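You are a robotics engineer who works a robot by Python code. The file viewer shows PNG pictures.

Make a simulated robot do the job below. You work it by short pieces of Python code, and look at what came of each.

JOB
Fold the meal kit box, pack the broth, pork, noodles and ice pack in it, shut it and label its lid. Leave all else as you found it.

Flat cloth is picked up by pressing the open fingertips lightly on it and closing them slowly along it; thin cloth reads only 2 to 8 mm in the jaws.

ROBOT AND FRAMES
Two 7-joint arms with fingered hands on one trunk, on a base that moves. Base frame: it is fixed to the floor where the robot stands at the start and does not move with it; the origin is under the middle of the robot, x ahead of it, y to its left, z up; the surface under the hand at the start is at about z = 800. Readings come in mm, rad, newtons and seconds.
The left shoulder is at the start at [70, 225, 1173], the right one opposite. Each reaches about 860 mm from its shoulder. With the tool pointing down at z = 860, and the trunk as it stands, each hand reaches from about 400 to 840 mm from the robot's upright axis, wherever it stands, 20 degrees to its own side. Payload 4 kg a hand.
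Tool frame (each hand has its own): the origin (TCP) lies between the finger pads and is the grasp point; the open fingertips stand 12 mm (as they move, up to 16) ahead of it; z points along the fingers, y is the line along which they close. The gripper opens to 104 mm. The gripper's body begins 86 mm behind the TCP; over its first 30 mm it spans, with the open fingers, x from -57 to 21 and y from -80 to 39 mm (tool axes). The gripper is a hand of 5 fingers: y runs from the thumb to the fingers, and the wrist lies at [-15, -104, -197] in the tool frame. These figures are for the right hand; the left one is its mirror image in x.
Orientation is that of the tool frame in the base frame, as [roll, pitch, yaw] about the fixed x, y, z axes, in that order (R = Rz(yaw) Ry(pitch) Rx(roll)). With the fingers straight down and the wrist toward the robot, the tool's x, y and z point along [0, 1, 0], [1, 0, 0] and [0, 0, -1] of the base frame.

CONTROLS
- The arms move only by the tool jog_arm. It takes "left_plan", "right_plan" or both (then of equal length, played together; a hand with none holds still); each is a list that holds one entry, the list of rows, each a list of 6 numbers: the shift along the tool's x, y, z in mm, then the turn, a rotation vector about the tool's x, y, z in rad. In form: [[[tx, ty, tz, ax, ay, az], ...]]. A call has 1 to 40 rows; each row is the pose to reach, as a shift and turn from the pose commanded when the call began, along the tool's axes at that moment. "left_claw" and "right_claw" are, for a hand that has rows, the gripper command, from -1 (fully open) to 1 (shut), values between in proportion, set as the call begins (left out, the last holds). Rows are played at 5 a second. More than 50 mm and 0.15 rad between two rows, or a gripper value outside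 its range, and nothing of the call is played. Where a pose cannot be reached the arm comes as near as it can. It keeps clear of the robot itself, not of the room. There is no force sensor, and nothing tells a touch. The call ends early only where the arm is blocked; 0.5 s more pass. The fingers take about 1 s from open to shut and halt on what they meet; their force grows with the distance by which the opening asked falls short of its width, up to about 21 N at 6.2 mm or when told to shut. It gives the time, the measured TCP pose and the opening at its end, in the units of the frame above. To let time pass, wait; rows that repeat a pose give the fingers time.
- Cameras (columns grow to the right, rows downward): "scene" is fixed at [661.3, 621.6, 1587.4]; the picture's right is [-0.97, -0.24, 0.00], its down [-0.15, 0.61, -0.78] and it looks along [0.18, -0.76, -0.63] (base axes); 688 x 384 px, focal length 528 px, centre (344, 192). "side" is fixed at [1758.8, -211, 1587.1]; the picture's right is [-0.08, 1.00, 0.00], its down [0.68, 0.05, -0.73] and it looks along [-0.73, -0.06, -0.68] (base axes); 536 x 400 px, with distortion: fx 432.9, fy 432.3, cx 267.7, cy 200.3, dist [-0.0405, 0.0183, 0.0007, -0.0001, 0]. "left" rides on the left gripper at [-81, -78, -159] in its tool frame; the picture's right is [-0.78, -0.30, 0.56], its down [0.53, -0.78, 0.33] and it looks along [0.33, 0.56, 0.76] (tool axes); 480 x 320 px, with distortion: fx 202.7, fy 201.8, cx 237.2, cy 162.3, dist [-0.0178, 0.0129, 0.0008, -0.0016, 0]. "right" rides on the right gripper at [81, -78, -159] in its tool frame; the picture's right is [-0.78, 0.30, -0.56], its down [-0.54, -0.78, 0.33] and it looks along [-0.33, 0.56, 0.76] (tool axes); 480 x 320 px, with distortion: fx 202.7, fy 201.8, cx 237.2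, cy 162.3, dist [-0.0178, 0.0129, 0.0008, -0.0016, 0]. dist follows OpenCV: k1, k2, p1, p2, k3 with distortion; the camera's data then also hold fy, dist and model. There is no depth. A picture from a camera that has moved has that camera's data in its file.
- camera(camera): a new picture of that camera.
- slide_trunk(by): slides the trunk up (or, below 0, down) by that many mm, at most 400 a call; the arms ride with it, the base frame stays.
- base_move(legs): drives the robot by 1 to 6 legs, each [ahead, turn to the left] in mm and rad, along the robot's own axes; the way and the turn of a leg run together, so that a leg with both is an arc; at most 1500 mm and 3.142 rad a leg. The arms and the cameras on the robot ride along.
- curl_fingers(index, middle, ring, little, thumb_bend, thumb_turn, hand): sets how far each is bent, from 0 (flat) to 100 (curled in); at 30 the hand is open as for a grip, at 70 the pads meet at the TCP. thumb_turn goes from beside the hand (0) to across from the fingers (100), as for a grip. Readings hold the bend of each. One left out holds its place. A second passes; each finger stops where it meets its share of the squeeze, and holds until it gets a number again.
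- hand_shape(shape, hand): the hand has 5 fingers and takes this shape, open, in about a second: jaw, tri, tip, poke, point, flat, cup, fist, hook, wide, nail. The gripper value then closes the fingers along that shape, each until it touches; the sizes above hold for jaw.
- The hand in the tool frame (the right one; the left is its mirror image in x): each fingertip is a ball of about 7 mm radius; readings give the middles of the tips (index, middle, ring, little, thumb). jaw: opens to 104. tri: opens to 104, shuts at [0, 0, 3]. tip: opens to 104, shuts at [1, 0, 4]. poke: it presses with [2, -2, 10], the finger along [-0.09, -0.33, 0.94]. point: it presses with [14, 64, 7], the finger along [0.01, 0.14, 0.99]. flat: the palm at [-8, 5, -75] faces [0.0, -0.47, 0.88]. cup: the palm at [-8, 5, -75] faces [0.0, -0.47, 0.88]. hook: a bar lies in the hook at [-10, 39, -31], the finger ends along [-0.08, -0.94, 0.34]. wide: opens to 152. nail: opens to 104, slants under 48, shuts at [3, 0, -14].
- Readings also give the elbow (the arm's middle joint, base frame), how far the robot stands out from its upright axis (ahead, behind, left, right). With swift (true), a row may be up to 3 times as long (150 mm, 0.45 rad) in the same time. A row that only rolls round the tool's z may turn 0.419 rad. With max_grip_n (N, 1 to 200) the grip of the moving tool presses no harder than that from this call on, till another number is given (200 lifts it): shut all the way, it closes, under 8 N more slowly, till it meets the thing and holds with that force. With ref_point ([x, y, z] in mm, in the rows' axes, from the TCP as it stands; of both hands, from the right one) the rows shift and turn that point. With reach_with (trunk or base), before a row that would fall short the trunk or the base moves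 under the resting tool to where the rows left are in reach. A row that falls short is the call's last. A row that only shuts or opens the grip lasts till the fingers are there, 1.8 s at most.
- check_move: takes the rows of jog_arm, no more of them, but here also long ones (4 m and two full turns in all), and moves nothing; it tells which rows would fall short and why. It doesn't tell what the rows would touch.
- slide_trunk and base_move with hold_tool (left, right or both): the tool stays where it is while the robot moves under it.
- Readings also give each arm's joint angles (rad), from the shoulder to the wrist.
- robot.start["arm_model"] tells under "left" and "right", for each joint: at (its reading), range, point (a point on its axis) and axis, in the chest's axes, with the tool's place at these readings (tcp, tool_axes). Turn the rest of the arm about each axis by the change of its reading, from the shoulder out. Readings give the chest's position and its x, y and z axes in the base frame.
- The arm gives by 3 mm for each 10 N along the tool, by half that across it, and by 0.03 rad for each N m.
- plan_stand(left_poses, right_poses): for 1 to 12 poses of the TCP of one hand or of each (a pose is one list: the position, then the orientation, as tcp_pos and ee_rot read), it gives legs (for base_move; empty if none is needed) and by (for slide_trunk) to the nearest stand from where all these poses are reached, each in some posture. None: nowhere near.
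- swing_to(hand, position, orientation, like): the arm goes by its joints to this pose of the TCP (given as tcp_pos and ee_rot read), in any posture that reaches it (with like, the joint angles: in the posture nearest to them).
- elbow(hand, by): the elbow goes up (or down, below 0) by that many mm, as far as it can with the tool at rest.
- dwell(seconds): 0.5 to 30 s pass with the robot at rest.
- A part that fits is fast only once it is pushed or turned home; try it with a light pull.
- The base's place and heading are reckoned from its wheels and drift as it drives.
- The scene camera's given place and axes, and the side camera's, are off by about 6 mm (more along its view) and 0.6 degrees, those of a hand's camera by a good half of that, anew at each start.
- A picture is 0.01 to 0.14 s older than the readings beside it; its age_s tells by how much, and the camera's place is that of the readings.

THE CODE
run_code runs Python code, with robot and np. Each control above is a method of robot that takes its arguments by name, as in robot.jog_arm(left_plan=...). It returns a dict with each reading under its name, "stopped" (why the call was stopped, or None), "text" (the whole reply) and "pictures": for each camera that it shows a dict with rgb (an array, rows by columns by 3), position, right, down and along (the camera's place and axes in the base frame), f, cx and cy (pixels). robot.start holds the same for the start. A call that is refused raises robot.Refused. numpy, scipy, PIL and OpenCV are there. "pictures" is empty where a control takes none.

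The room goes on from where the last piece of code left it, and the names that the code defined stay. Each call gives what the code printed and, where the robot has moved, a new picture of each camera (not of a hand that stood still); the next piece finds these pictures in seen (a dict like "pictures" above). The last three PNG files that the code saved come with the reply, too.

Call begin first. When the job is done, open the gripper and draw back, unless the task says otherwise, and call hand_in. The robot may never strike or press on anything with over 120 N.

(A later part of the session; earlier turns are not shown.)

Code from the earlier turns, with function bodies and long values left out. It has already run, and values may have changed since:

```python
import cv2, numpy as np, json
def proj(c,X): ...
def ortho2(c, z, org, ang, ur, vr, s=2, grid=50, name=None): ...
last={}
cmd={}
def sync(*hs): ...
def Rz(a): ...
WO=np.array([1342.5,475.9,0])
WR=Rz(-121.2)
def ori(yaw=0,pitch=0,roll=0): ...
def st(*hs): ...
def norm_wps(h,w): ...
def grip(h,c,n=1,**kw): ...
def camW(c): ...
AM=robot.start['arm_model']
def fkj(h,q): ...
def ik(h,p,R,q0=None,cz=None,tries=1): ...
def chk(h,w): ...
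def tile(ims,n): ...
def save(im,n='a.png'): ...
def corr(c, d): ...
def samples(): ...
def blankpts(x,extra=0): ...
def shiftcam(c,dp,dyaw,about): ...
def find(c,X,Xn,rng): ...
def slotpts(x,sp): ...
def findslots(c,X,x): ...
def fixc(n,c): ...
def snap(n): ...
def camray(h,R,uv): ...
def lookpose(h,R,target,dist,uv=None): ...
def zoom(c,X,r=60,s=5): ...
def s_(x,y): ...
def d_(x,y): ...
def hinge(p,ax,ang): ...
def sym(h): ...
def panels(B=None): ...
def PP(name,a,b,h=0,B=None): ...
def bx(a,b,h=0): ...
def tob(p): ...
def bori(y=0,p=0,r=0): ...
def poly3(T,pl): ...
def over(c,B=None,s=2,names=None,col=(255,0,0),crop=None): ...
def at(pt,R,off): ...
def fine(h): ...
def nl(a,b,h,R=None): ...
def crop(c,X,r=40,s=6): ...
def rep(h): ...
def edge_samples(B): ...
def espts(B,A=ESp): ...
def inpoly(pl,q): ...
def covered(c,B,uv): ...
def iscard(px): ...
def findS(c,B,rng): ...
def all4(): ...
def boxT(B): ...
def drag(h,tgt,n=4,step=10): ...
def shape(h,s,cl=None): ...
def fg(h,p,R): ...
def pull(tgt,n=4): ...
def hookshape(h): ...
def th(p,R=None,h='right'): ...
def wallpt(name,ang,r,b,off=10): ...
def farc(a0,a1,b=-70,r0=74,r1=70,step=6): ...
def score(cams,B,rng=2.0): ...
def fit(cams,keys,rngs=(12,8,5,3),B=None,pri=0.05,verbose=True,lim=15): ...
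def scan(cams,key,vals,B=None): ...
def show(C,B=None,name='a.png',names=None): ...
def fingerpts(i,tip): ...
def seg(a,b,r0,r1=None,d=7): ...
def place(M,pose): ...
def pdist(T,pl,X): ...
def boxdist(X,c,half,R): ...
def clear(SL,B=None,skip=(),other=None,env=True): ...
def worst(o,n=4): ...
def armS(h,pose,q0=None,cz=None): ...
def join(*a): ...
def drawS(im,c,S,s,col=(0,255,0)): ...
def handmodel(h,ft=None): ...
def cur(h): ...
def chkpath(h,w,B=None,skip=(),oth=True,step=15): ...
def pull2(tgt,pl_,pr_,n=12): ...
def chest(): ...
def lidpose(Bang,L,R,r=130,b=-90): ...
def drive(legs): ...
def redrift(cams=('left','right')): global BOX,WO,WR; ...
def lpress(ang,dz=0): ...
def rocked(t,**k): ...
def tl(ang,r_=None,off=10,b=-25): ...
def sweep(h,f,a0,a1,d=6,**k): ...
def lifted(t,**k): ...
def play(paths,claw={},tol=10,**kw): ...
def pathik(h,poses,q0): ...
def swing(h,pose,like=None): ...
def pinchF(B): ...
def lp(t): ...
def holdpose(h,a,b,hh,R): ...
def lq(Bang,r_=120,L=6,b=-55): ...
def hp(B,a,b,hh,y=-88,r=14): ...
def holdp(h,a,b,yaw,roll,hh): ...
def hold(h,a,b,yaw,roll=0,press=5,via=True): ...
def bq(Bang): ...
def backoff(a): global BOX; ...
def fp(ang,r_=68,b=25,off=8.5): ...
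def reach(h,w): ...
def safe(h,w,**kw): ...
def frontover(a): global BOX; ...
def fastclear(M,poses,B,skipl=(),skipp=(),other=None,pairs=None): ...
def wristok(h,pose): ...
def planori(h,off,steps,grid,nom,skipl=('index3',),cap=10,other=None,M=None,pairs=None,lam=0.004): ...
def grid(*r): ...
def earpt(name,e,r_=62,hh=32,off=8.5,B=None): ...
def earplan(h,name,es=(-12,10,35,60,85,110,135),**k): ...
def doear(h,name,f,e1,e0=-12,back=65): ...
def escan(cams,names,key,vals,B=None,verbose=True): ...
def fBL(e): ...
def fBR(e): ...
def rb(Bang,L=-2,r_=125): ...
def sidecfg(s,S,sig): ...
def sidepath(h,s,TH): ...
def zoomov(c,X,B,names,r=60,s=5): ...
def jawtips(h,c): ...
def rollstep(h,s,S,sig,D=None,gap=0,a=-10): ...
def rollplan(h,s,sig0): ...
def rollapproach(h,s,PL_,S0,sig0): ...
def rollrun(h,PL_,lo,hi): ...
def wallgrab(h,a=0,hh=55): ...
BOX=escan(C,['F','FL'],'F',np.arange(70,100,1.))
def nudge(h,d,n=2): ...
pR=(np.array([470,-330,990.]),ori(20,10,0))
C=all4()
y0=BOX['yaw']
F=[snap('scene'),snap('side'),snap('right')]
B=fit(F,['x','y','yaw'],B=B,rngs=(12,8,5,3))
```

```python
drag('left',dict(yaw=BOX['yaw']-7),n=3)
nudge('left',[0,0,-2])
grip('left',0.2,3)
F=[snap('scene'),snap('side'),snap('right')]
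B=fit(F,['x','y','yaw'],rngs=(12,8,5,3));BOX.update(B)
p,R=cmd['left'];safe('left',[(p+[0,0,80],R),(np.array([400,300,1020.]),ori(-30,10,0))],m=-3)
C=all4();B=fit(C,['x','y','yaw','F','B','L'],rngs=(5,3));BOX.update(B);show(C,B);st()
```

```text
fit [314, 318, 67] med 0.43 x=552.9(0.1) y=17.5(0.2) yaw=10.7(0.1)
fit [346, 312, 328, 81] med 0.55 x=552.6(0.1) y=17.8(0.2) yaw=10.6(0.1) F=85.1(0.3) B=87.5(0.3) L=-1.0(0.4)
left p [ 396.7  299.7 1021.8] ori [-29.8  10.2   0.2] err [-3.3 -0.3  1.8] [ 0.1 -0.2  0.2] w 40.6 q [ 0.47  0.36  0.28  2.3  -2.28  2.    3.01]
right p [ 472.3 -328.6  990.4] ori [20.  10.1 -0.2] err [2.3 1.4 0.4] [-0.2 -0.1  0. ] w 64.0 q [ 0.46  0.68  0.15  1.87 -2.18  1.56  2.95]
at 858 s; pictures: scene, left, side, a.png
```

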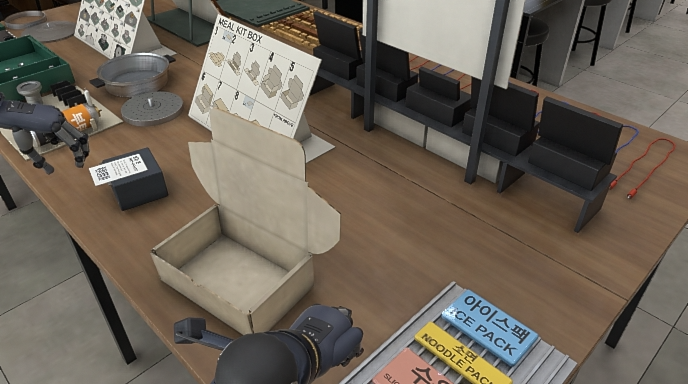

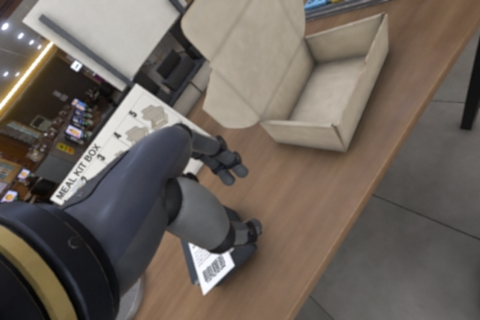

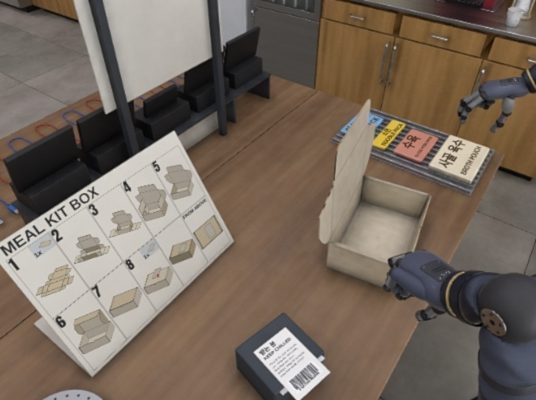

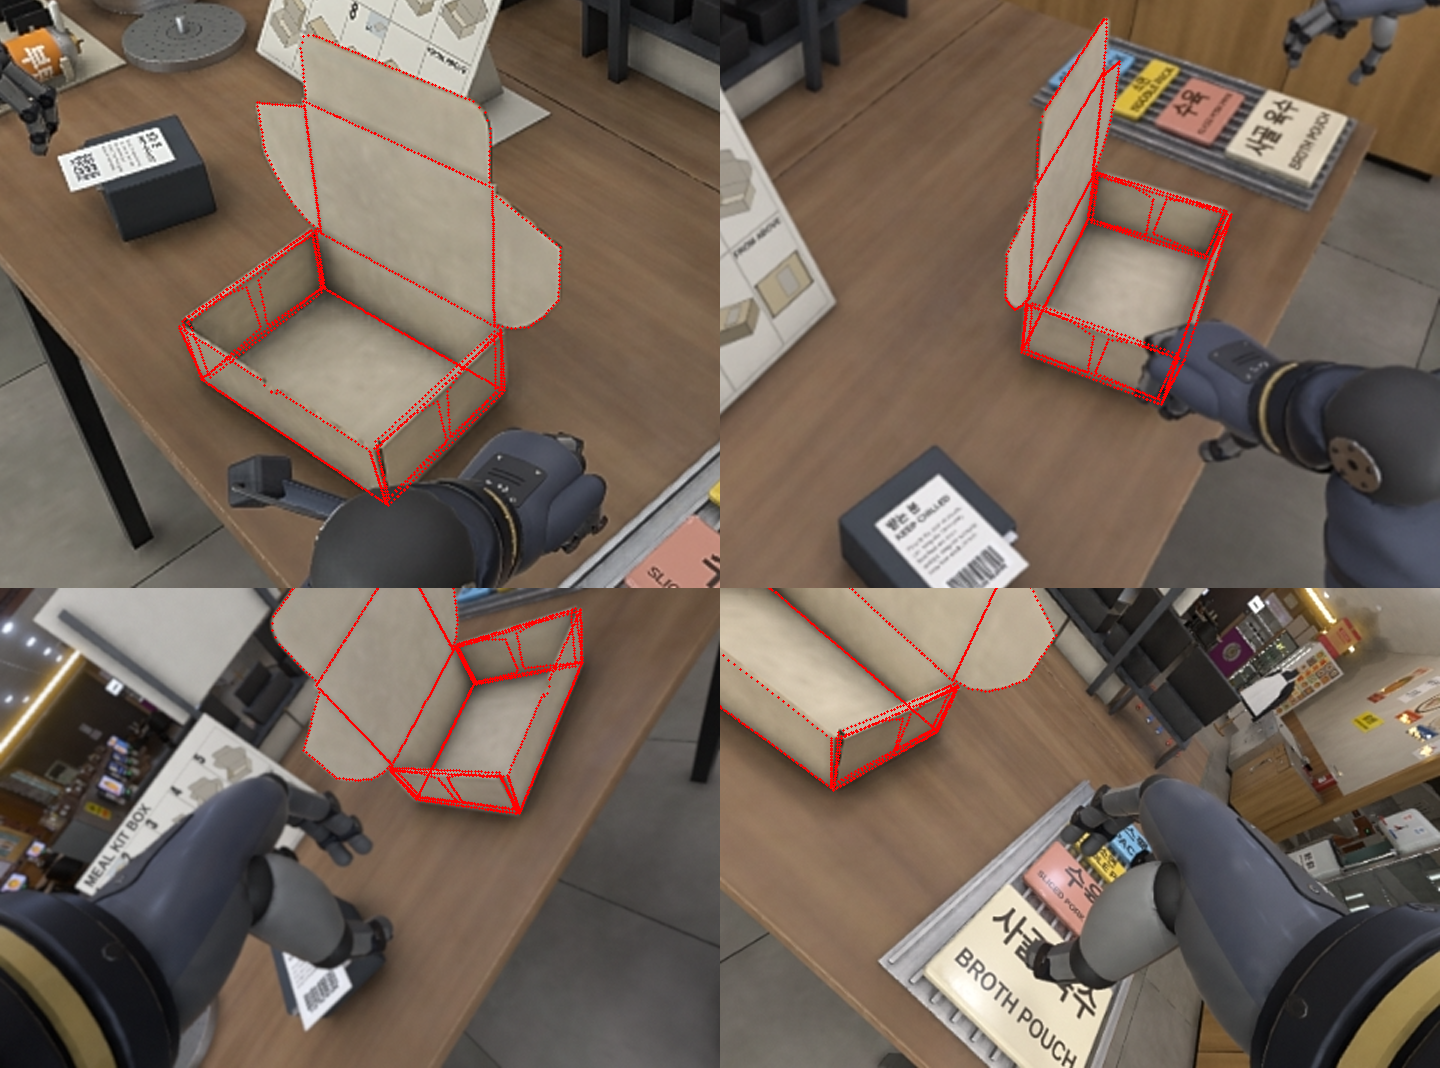

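```python
print({k:v for k,v in last.items() if k not in('pictures','text') and 'finger' not in k})
print(np.round(AM['right']['range'],2).tolist())
def iks(h,pose,dx=0,dy=0,cz=None,n=25):
    out=[]
    for k in range(n):
        rg=np.array(AM[h]['range']);q0=np.random.uniform(rg[:,0],rg[:,1])*0.8
        e,q,(el,wr)=ik(h,pose[0]-[dx,dy,0],pose[1],q0=q0,cz=cz)
        if e<1.5: out.append((np.min(np.minimum(q-rg[:,0],rg[:,1]-q)).round(2),q,el+[dx,dy,0]))
    out.sort(key=lambda x:-x[0]);return out
QN=np.array([0.6,0.6,-0.5,2.1,0.5,-1.7,0.6])
for nm,pose in [('broth',(np.array([502,-415,825.]),ori(0))),('ice',(np.array([822,-415,825.]),ori(0))),('iceup',(np.array([822,-415,900.]),ori(0))),('box',(bx(0,0,20),bori(0,0,0))),('boxup',(bx(0,0,130),bori(0,0,0)))]:
    o=iks('right',pose,dx=180)
    print(nm,len(o));[print('   ',x) for x in o[:3]]
```

```text
{'stopped': None, 't': 857.9, 'left_tcp_pos': [1393.4, -17.4, 1021.8], 'left_ee_rot': [2.964, -0.003, -1.054], 'left_grip_width': 40.6, 'left_shape': 'tri', 'left_bend': [54.0, 54.0, 95.0, 96.0, 54.0, 100.0], 'left_joint angles': [0.469, 0.361, 0.276, 2.297, -2.283, 1.997, 3.011], 'left_elbow': [1590.1, 138.4, 912.8], 'right_tcp_pos': [814.2, 237.4, 990.4], 'right_ee_rot': [2.966, 0.004, -0.185], 'right_grip_width': 64.0, 'right_shape': 'tri', 'right_bend': [45.0, 45.0, 95.0, 96.0, 46.0, 100.0], 'right_joint angles': [0.461, 0.684, 0.154, 1.873, -2.176, 1.557, 2.95], 'right_elbow': [939.2, 573.5, 959.1], 'trunk travel left (down, up)': [-672.0, 268.0], 'robot x, y, heading': [1412.9, 514.1, -2.128], 'stands out': [617.0, 270.0, 414.0, 505.0], 'chest position': [1414.6, 511.6, 1176.1], 'chest axes': [[-0.5329, -0.8462, -0.0005], [0.8462, -0.5329, 0.0002], [-0.0004, -0.0003, 1.0]], 'cut short': 'leg 1', 'taken': '', "left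 joints allow a turn about the tool's z of": [6.283, 0.0], "right joints allow a turn about the tool's z of": [0.349, -6.283], 'stopped in row 1 (left hand)': 'the arm was blocked; the commanded pose is now the measured one', 'stopped in row 2 (left hand)': 'the arm was blocked; the commanded pose is now the measured one', 'right hand out of reach, approached as far as the arm can': 'row 18 (row 18: joint 4 at its end (1 is at the shoulder); short by 30.0 mm and 0.052 rad)', 'left hand out of reach, approached as far as the arm can': 'row 1 (row 1: joint 4 at its end (1 is at the shoulder); short by 27.0 mm and 0.087 rad)'}
[[-1.15, 2.97], [-0.4, 2.57], [-2.57, 2.57], [0.03, 2.51], [-2.86, 2.86], [-2.01, 2.01], [-3.0, 3.0]]
broth 24
    (np.float64(0.47), array([-0.52,  2.06, -0.44,  2.04, -0.32, -0.28,  2.29]), array([ 254., -477., 1294.]))
    (np.float64(0.47), array([ 0.82,  1.7 , -1.43,  2.04,  0.82, -0.45,  0.81]), array([ 150., -508., 1193.]))
    (np.float64(0.47), array([ 0.53,  1.71, -1.16,  2.04, -2.37,  0.42, -2.26]), array([ 158., -507., 1204.]))
ice 21
    (np.float64(0.63), array([ 0.98,  0.29,  0.38,  0.66,  0.16, -1.09, -0.56]), array([ 442., -287., 1015.]))
    (np.float64(0.63), array([ 1.  ,  0.24,  0.54,  0.66,  0.03, -1.1 , -0.62]), array([ 449., -274., 1019.]))
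    (np.float64(0.63), array([ 0.98,  0.53, -0.38,  0.66,  0.78, -0.97, -0.29]), array([ 419., -346., 1030.]))
iceup 20
    (np.float64(0.78), array([ 1.05,  0.62, -0.48,  0.81,  0.84, -1.12, -0.17]), array([ 416., -369., 1055.]))
    (np.float64(0.78), array([ 1.17,  0.73, -0.92,  0.81,  1.14, -0.99, -0.07]), array([ 409., -393., 1088.]))
    (np.float64(0.78), array([ 1.16,  0.72, -0.88,  0.81,  1.12, -1.  , -0.08]), array([ 410., -392., 1085.]))
box 17
    (np.float64(0.43), array([ 1.14,  0.5 , -1.67,  2.08,  0.45, -1.42,  1.48]), array([ 442., -325., 1050.]))
    (np.float64(0.43), array([ 0.78,  0.46, -1.28,  2.08,  0.3 , -1.54,  1.16]), array([ 387., -315.,  963.]))
    (np.float64(0.43), array([ 1.07,  0.5 , -1.59,  2.08,  0.42, -1.45,  1.42]), array([ 433., -326., 1032.]))
boxup 15
    (np.float64(0.31), array([ 1.85,  0.4 , -2.02,  2.2 ,  0.9 , -1.21,  1.79]), array([ 472., -300., 1254.]))
    (np.float64(0.31), array([ 1.46,  0.5 , -1.63,  2.2 ,  0.78, -1.5 ,  1.53]), array([ 468., -326., 1142.]))
    (np.float64(0.31), array([ 1.18,  0.48, -1.36,  2.2 , -2.48,  1.67, -1.81]), array([ 452., -320., 1066.]))
at 858 s; pictures: none, as the robot has not moved
```

```python
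pl=(np.array([270,470,1060.]),ori(20,10,0));pr=(np.array([380,-400,1010.]),ori(0,0,0))
ol=iks('left',pl);print(ol[:3]);orr=iks('right',pr);print(orr[:3])
print(ik('left',*pl,q0=QN),ik('right',*pr,q0=QN))
```

```text
[]
[(np.float64(0.47), array([-0.31,  1.41,  0.52,  2.04,  1.29, -1.22,  0.38]), array([ -11., -506., 1130.])), (np.float64(0.47), array([ 0.98,  1.66, -0.92,  2.04,  1.39, -1.01,  0.44]), array([ -20., -508., 1194.])), (np.float64(0.47), array([ 1.28,  1.65, -1.19,  2.04,  1.37, -1.04,  0.43]), array([ -20., -509., 1185.]))]
(np.float64(21.7), array([-0.07,  0.88,  0.94,  2.48,  1.03, -1.98,  0.5 ]), array([[  12.,  537.,  979.],
       [ 151.,  458., 1246.]])) (np.float64(0.0), array([ 0.31,  0.82,  0.38,  2.04,  0.93, -1.82,  0.09]), array([[  72., -427.,  973.],
       [ 276., -415., 1207.]]))
at 858 s; pictures: none, as the robot has not moved
```

```python
pl=(np.array([290,560,1040.]),ori(30,10,0))
e,q,_=ik('left',*pl,q0=QN);print(e,q,_)
if e<1.5:
    swing('left',pl,like=q)
    swing('right',pr,like=[0.6,0.9,-0.1,2.04,0.9,-1.6,0.3])
    C=all4()
```

```text
0.0 [ 0.05  0.69  0.93  2.35  0.67 -1.98  0.23] [[  36.  494.  933.]
 [ 164.  504. 1216.]]
swing None
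left p [ 288.9  560.5 1038.2] ori [30.  10.   0.1] err [0. 0. 0.] [0. 0. 0.] w 40.6 q [-0.68  0.98  1.2   2.35  0.95 -1.55  0.63]
swing None
right p [ 379.8 -400.8 1009.5] ori [-0.1 -0.  -0.1] err [0. 0. 0.] [0. 0. 0.] w 64.0 q [ 0.14  1.1   0.32  2.04  1.12 -1.55  0.26]
at 868 s; pictures: scene, right, left, side
```

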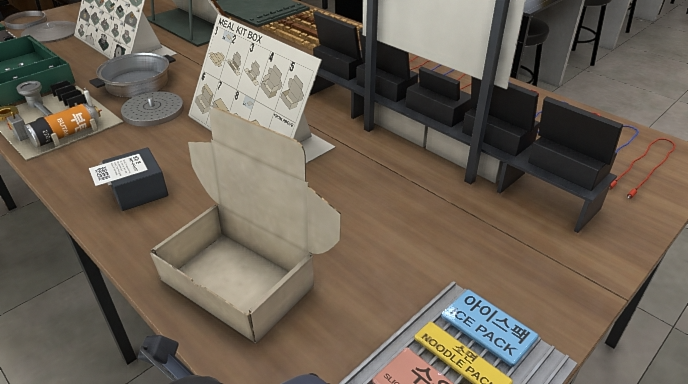

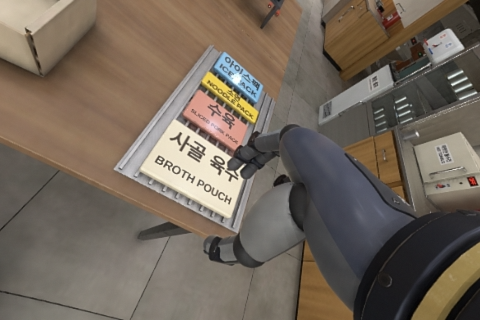

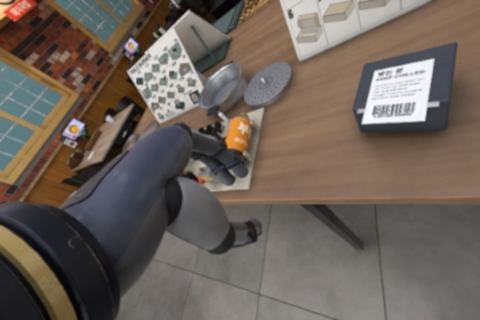

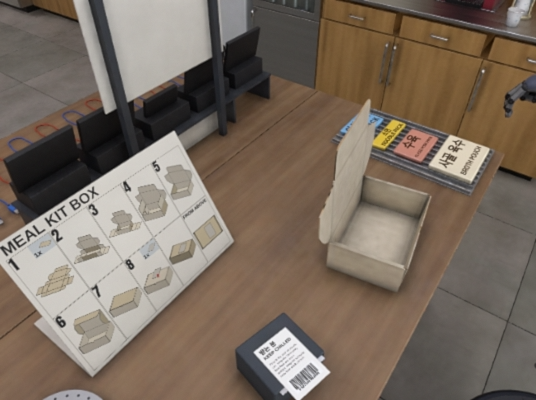

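```python
V0=C[3];VS=C[:2]
drive([[170,0]])
safe('right',[(np.array([500,-230,1010.]),ori(25,0,0))])
redrift(cams=('right',))
C=all4();show(C);st()
```

```text
drive None [ 102.    43.5 1177.1] -1.5
fit [208, 319] med 0.4 x=552.9(0.2) y=17.8(0.3) yaw=10.7(0.1)
fit [167] med 0.2 x=551.0(0.2) y=28.7(0.3) yaw=10.4(0.2)
drift [  1.9 -10.9   0. ] 0.3
left p [ 458.6  546.2 1038.8] ori [30.5 10.   0.2] err [0. 0. 0.] [0. 0. 0.] w 40.6 q [-0.68  0.98  1.2   2.35  0.95 -1.55  0.64]
right p [ 503.5 -241.2 1010.6] ori [25.5 -0.3 -0.4] err [0. 0. 0.] [0. 0. 0.] w 64.0 q [ 0.36  1.04 -0.01  2.4   1.23 -1.6   0.35]
at 872 s; pictures: scene, right, left, side, a.png
```

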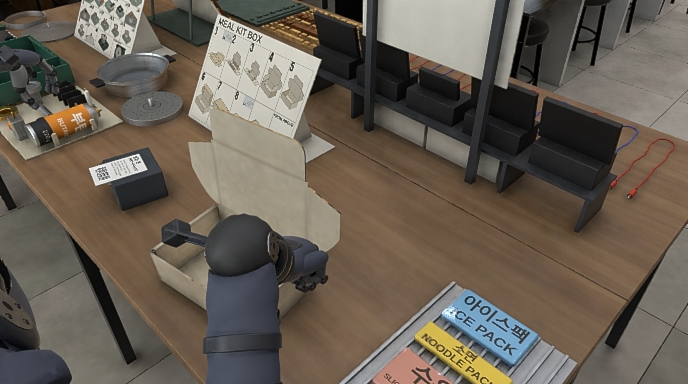

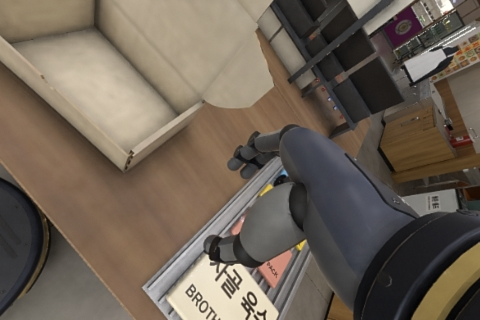

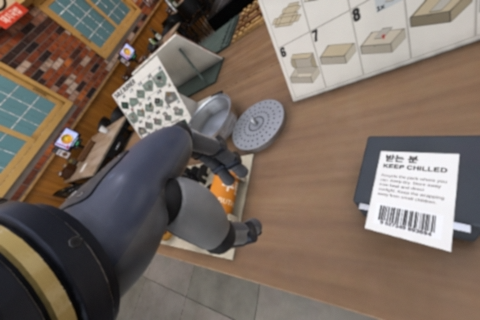

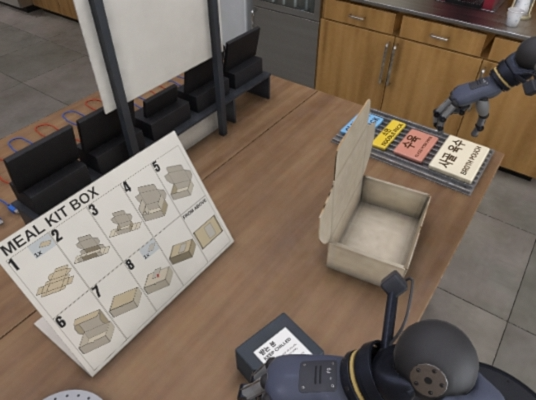

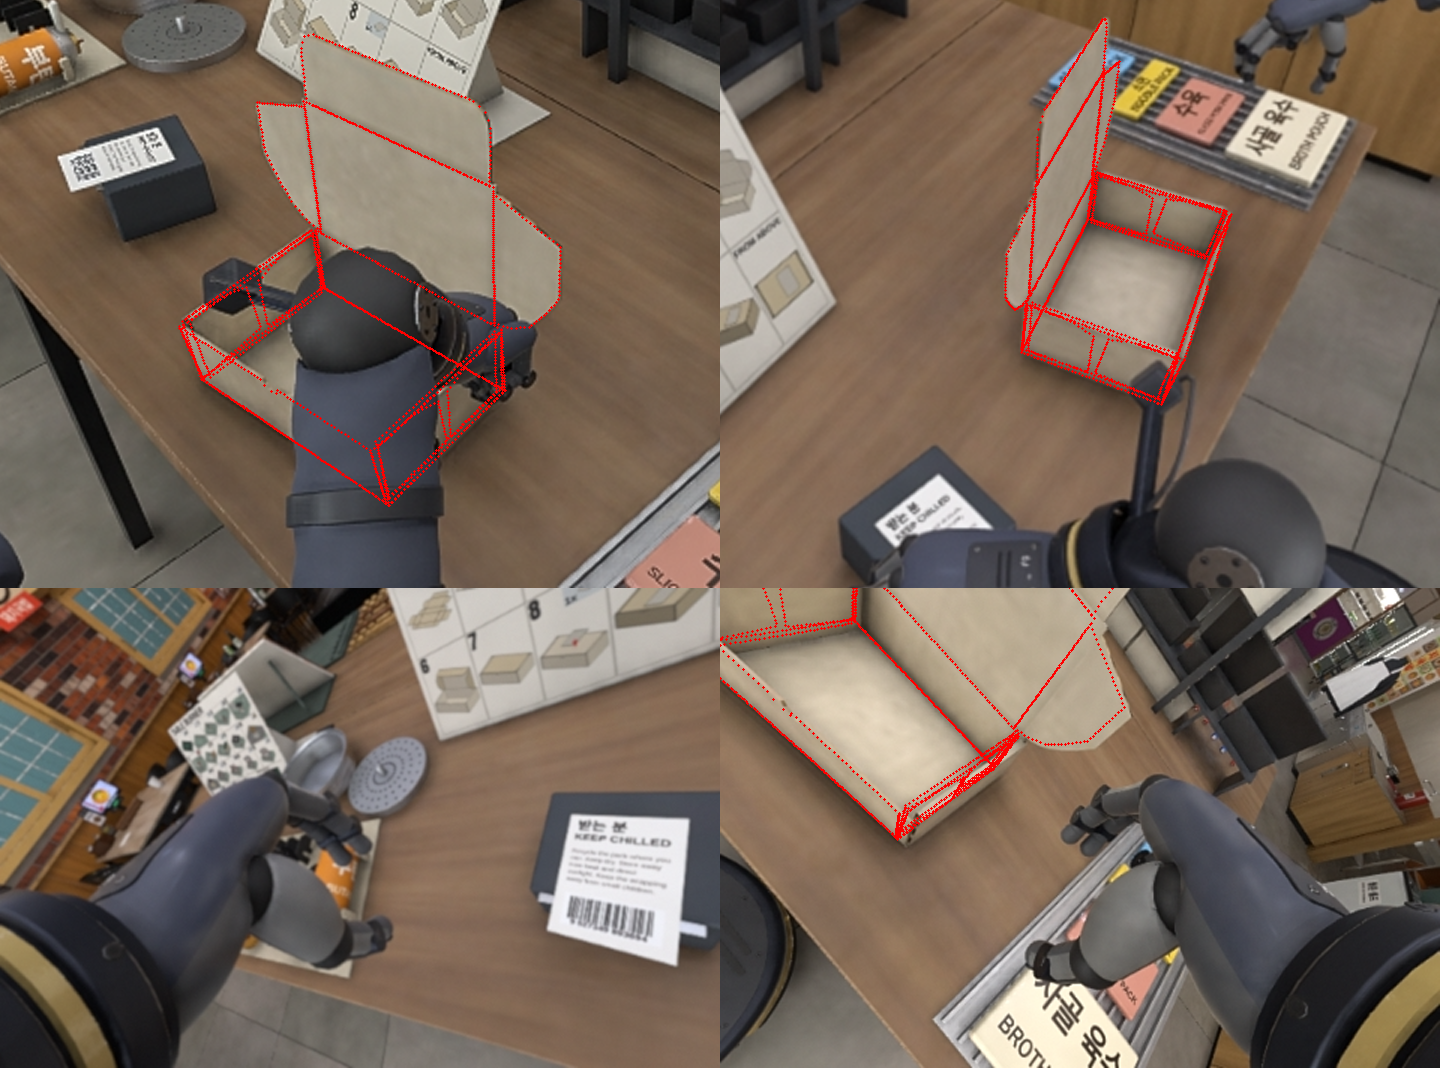

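```python
def setdrift(A,Bq):
    global WO,WR,BOX
    D=Rz(A['yaw']-Bq['yaw']);pA=np.array([A['x'],A['y'],0]);pB=np.array([Bq['x'],Bq['y'],0])
    print('drift',(pA-pB).round(1),round(A['yaw']-Bq['yaw'],2))
    WRn=WR@D.T;WO=WO+WR@pB-WRn@pA;WR=WRn;BOX=dict(A);sync()
for dy in(-16,-11,-6):
    Bq=fit([C[3]],['x','y','yaw'],B={**BOX,'y':BOX['y']+dy,'x':BOX['x']+2},rngs=(5,3,2))
save(over(C[3],Bq,2.5,None))
```

```text
fit [174] med 0.23 x=555.2(0.2) y=5.5(0.3) yaw=10.9(0.1)
fit [174] med 0.23 x=555.2(0.2) y=5.5(0.3) yaw=10.9(0.1)
fit [145] med 0.11 x=552.9(0.2) y=17.8(0.3) yaw=10.7(0.2)
at 872 s; pictures: a.png
```

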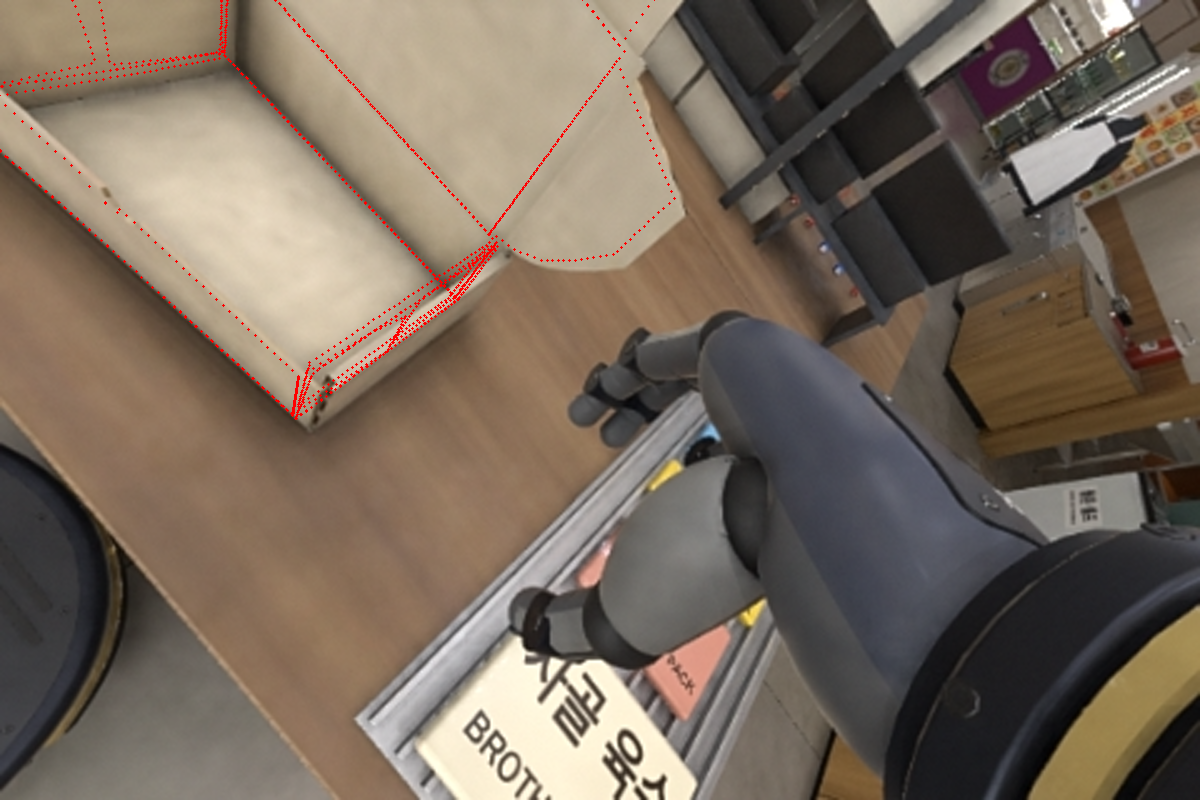

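```python
Bq=fit([C[3]],['x','y','yaw'],B={**BOX,'y':5.5,'x':555},rngs=(3,2))
setdrift(BOX,Bq)
safe('right',[(np.array([500,-120,1010.]),ori(0,0,0))])
c=snap('right');B1=fit([c],['x','y','yaw'],rngs=(3,2));im1=over(c,BOX,2,None)
VP=[]
for pose in [(np.array([520,-470,960.]),ori(0,0,0)),(np.array([650,-480,950.]),ori(0,-5,0)),(np.array([760,-480,950.]),ori(0,0,0))]:
    safe('right',[pose]);VP.append(snap('right'))
save(tile([im1]+[cv2.resize(v['rgb'],None,fx=2,fy=2,interpolation=cv2.INTER_CUBIC) for v in VP],2));st()
```

```text
fit [173] med 0.22 x=555.2(0.2) y=5.5(0.3) yaw=10.9(0.1)
drift [-2.3 12.3  0. ] -0.2
fit [209] med 0.21 x=554.7(0.2) y=16.6(0.2) yaw=11.0(0.1)
left p [ 456.7  557.8 1041.5] ori [30.3 10.   0.2] err [-1.5 -1.   2.7] [0. 0. 0.] w 40.6 q [-0.68  0.98  1.2   2.35  0.95 -1.55  0.64]
right p [ 760.6 -478.8  947.1] ori [-0.4 -0.   0.4] err [ 0.6  1.2 -2.9] [ 0.4  0.  -0.4] w 64.0 q [ 1.09  0.91 -0.72  0.98  1.15 -1.13 -0.13]
at 879 s; pictures: scene, right, side, a.png
```

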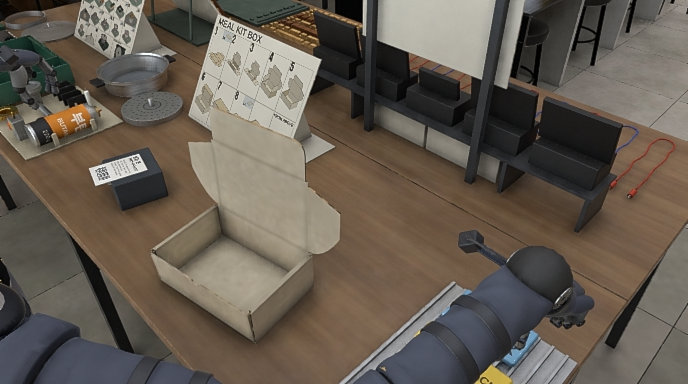

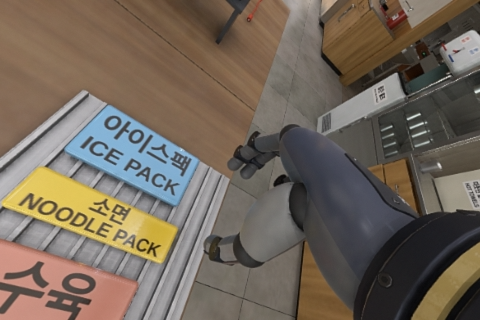

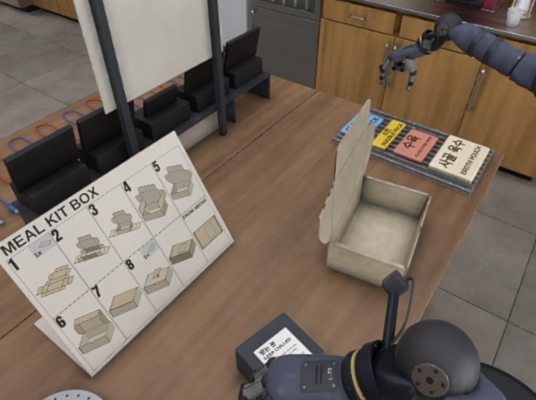

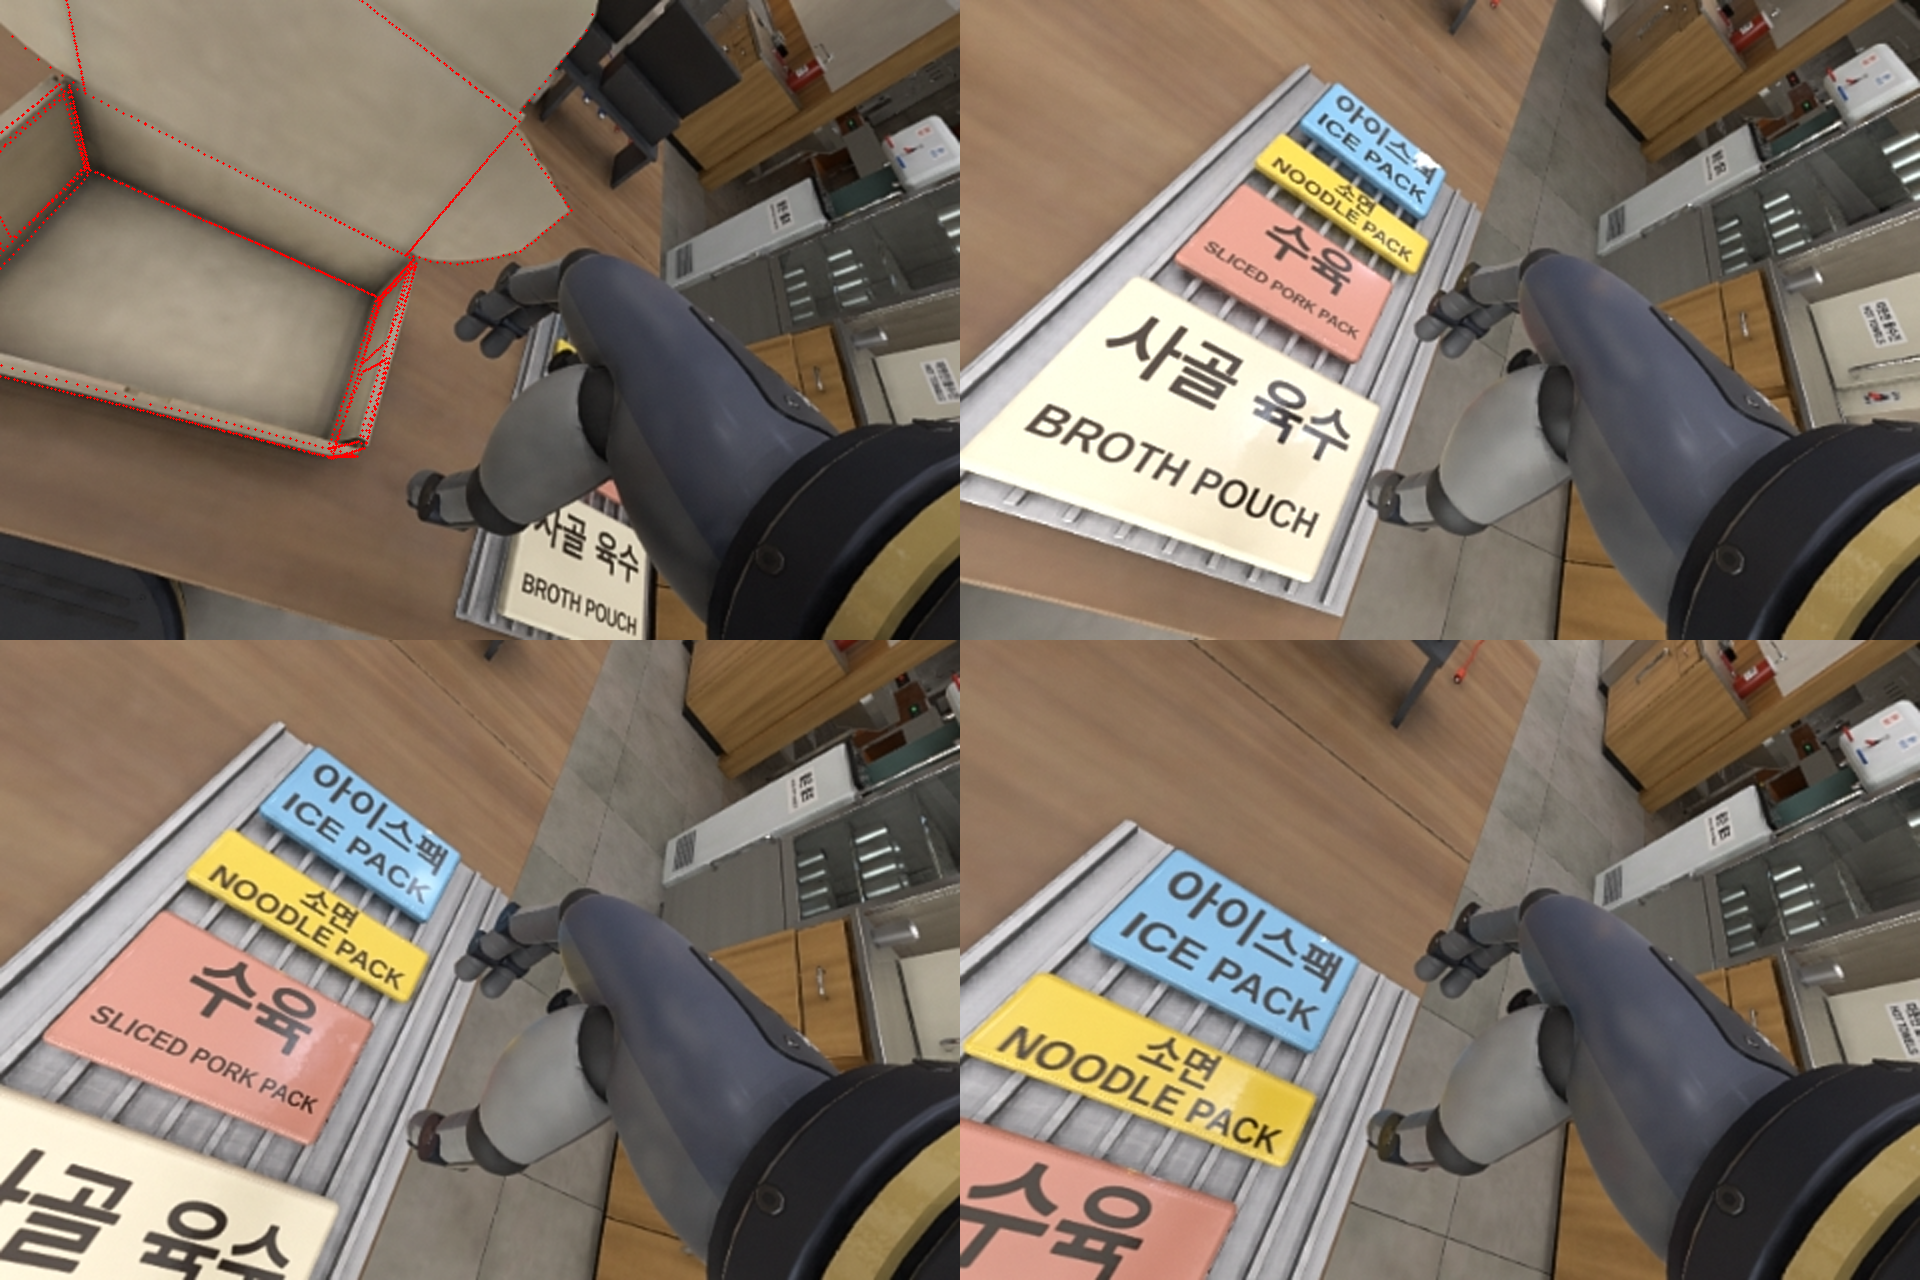

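```python
def sweepz(cams,x0,x1,y0,y1,zs):
    X,Y=np.meshgrid(np.arange(x0,x1,1.),np.arange(y0,y1,1.),indexing='ij');out=[]
    for z in zs:
        W_=np.stack([X,Y,np.full_like(X,z)],-1);ims=[]
        for c in cams:
            uv=np.nan_to_num(proj(c,W_),nan=-10);g=c['rgb'].astype('f4').mean(2)
            im=cv2.remap(g,(uv[...,0]-.5).astype('f4'),(uv[...,1]-.5).astype('f4'),cv2.INTER_LINEAR)
            im=cv2.GaussianBlur(im,(0,0),1)-cv2.GaussianBlur(im,(0,0),6);ims.append(im/im.std())
        out.append(np.mean([(ims[i]*ims[j]).mean() for i in range(len(ims)) for j in range(i)]))
    return zs[int(np.argmax(out))],round(max(out),2)
zs=np.arange(805,860,1.)
print('broth',sweepz([VP[0],VP[1]],535,560,-480,-340,zs),sweepz([VP[0],VS[1]],460,560,-480,-340,zs))
print('pork',sweepz(VP[:2],610,675,-470,-350,zs),sweepz(VP,650,675,-470,-370,zs),sweepz([VP[1],VS[1]],610,675,-470,-350,zs))
print('nood',sweepz(VP,715,750,-480,-340,zs),sweepz([VP[2],VS[1]],715,750,-480,-340,zs),sweepz([VP[2],VS[0]],715,750,-440,-340,zs))
print('ice',sweepz(VP,795,855,-470,-345,zs),sweepz([VP[2],VS[0]],795,855,-470,-345,zs))
ims=[ortho2(v,828,(0,0),0,(400,900),(-560,-260),s=2,grid=20) for v in VP]
save(np.hstack(ims))
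```

```text
broth (np.float64(831.0), np.float32(0.87)) (np.float64(832.0), np.float32(0.52))
pork (np.float64(828.0), np.float32(0.82)) (np.float64(827.0), np.float32(0.85)) (np.float64(826.0), np.float32(0.38))
nood (np.float64(827.0), np.float32(0.73)) (np.float64(845.0), np.float32(0.13)) (np.float64(831.0), np.float32(0.21))
ice (np.float64(829.0), np.float32(0.83)) (np.float64(828.0), np.float32(0.37))
at 879 s; pictures: a.png
```

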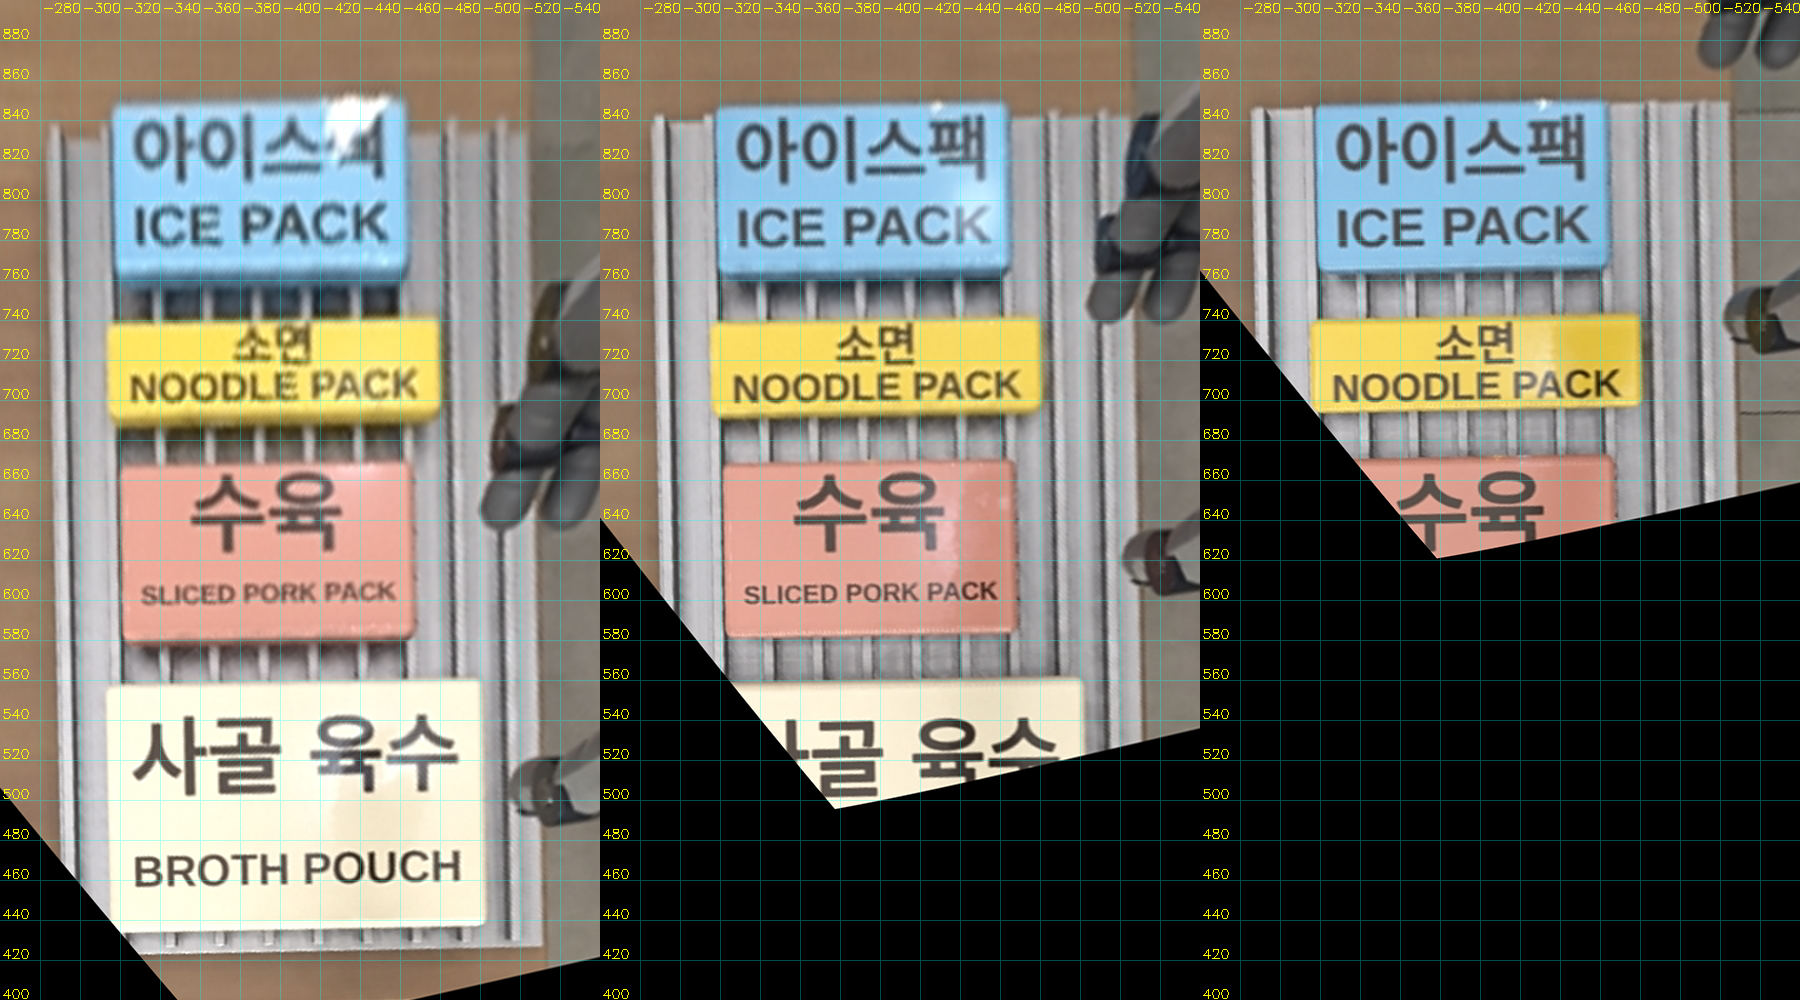

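```python
safe('right',[(np.array([560,-400,960.]),ori(0,0,0))])
for c_ in(-1,-0.8,-0.65,-0.5):
    T=shape('right','wide',c_) if c_==-1 else (grip('right',c_,3),np.array(last['right_fingertips']))[1]
    print(c_,last['right_grip_width'],T.tolist(),last['right_bend'])
VQ=[]
for pose in [(np.array([470,-330,900.]),ori(0,25,0)),(np.array([560,-330,920.]),ori(-40,20,0))]:
    safe('right',[pose],m=15);VQ.append(snap('right'))
save(tile([cv2.resize(v['rgb'],None,fx=2,fy=2,interpolation=cv2.INTER_CUBIC) for v in VQ],2));st()
```

```text
-1 152.3 [[6.1, 82.0, -13.8], [-11.4, 83.0, -13.6], [-27.4, 83.1, -16.8], [-46.6, 77.5, -38.4], [0.2, -84.1, -14.7]] [14.0, 16.0, 13.0, 0.0, 0.0, 100.0]
-0.8 138.3 [[6.5, 75.3, -7.5], [-10.7, 75.7, -7.3], [-27.0, 76.4, -10.2], [-43.3, 72.0, -31.5], [0.4, -75.8, -8.3]] [20.0, 21.0, 19.0, 9.0, 0.0, 100.0]
-0.65 124.3 [[6.7, 70.4, -2.1], [-11.6, 70.4, -1.6], [-26.8, 71.0, -6.0], [-42.4, 67.2, -27.7], [-0.2, -69.7, -4.1]] [24.0, 24.0, 22.0, 16.0, 0.0, 100.0]
-0.5 115.2 [[5.7, 63.9, 0.3], [-11.4, 64.5, 1.0], [-26.6, 64.7, -2.3], [-43.6, 62.0, -22.5], [0.2, -64.1, -0.8]] [28.0, 27.0, 26.0, 24.0, 18.0, 97.0]
left p [ 457.4  558.2 1040. ] ori [30.3  9.9  0.2] err [-0.8 -0.6  1.2] [-0.  0.  0.] w 40.6 q [-0.68  0.97  1.19  2.35  0.94 -1.54  0.63]
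right p [ 558.5 -329.4  918.9] ori [-40.3  19.6   0.1] err [-1.5  0.6 -1.1] [ 0.3  0.2 -0.2] w 115.0 q [ 1.12  1.27 -1.52  2.34  0.25 -1.64  1.83]
at 891 s; pictures: scene, right, side, a.png
```

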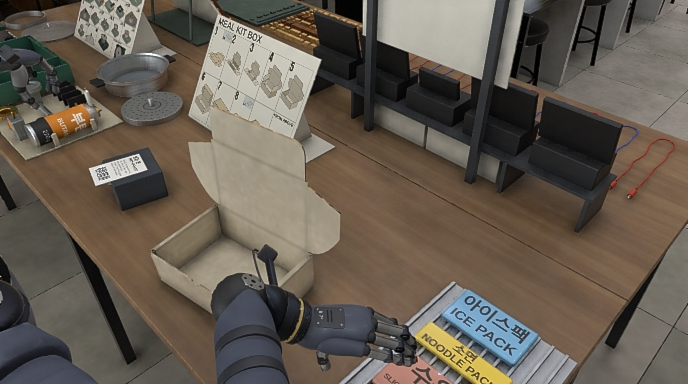

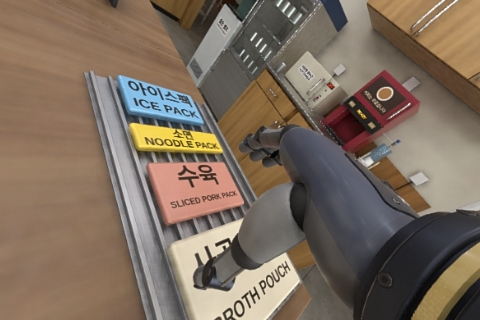

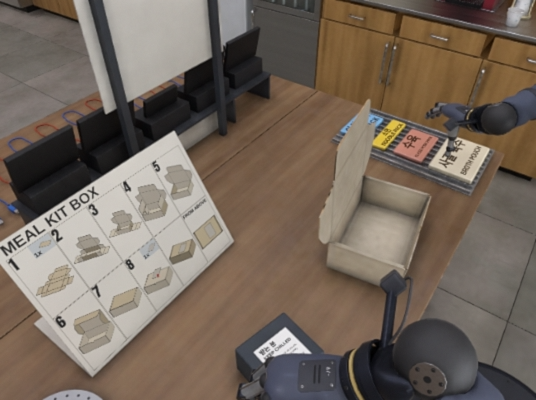

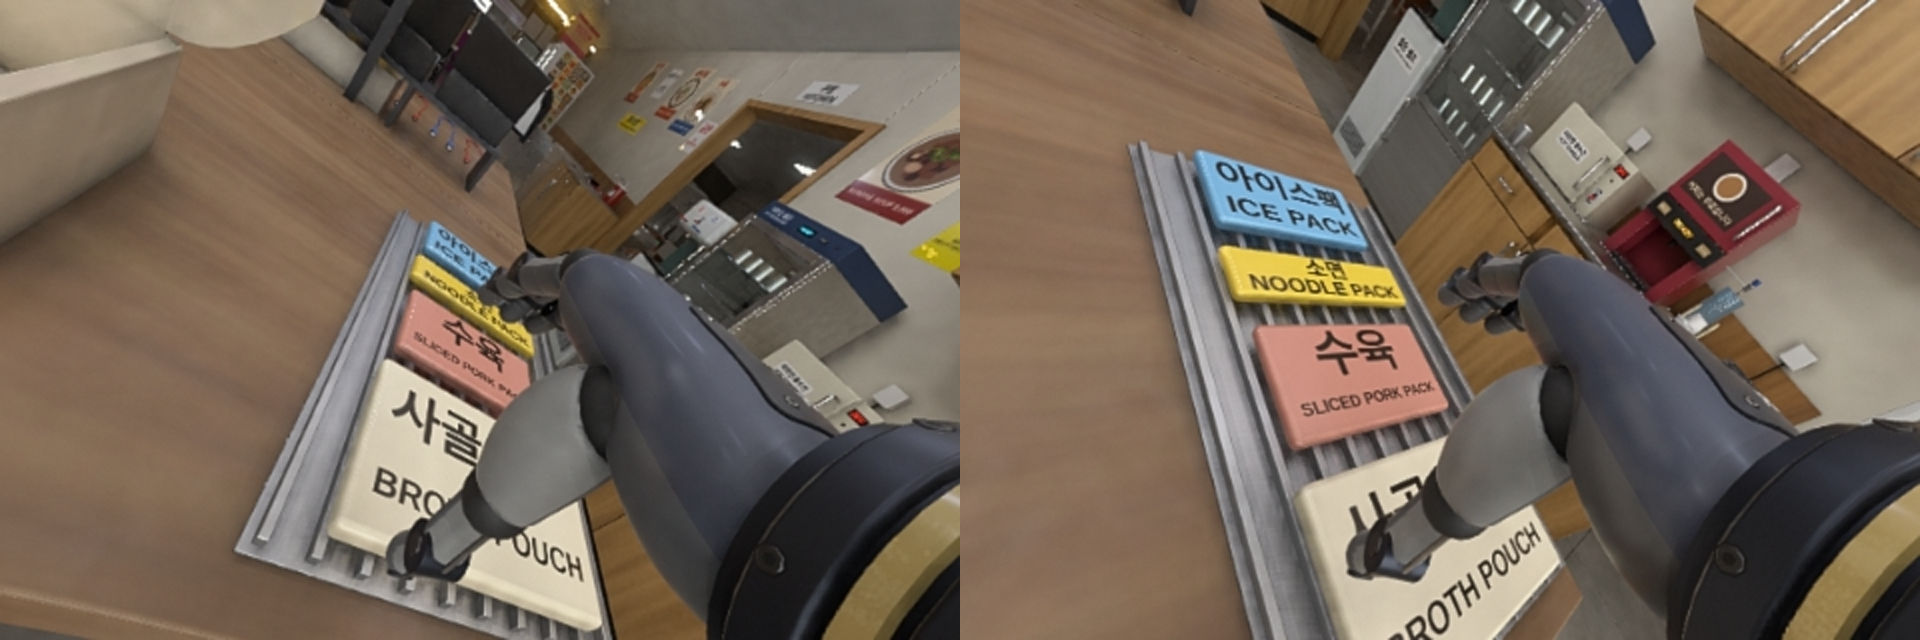

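```python
a=zoom(VQ[0],np.array([435,-320,815]),r=50,s=9);b=zoom(VQ[1],np.array([575,-320,815]),r=50,s=9)
save(np.hstack([a,b]))
print(VQ[0]['position'],VQ[1]['position'])
ims=[ortho2(v,z,(0,0),0,(560,760),(-480,-270),s=2,grid=20) for z in(808,812,816) for v in(VP[1],VQ[1])]
save(tile(ims,2),'b.png')
```

```text
[ 331.73884997 -254.03262588 1012.78643903] [ 513.52941975 -191.46177343 1042.97902656]
at 891 s; pictures: a.png, b.png
```

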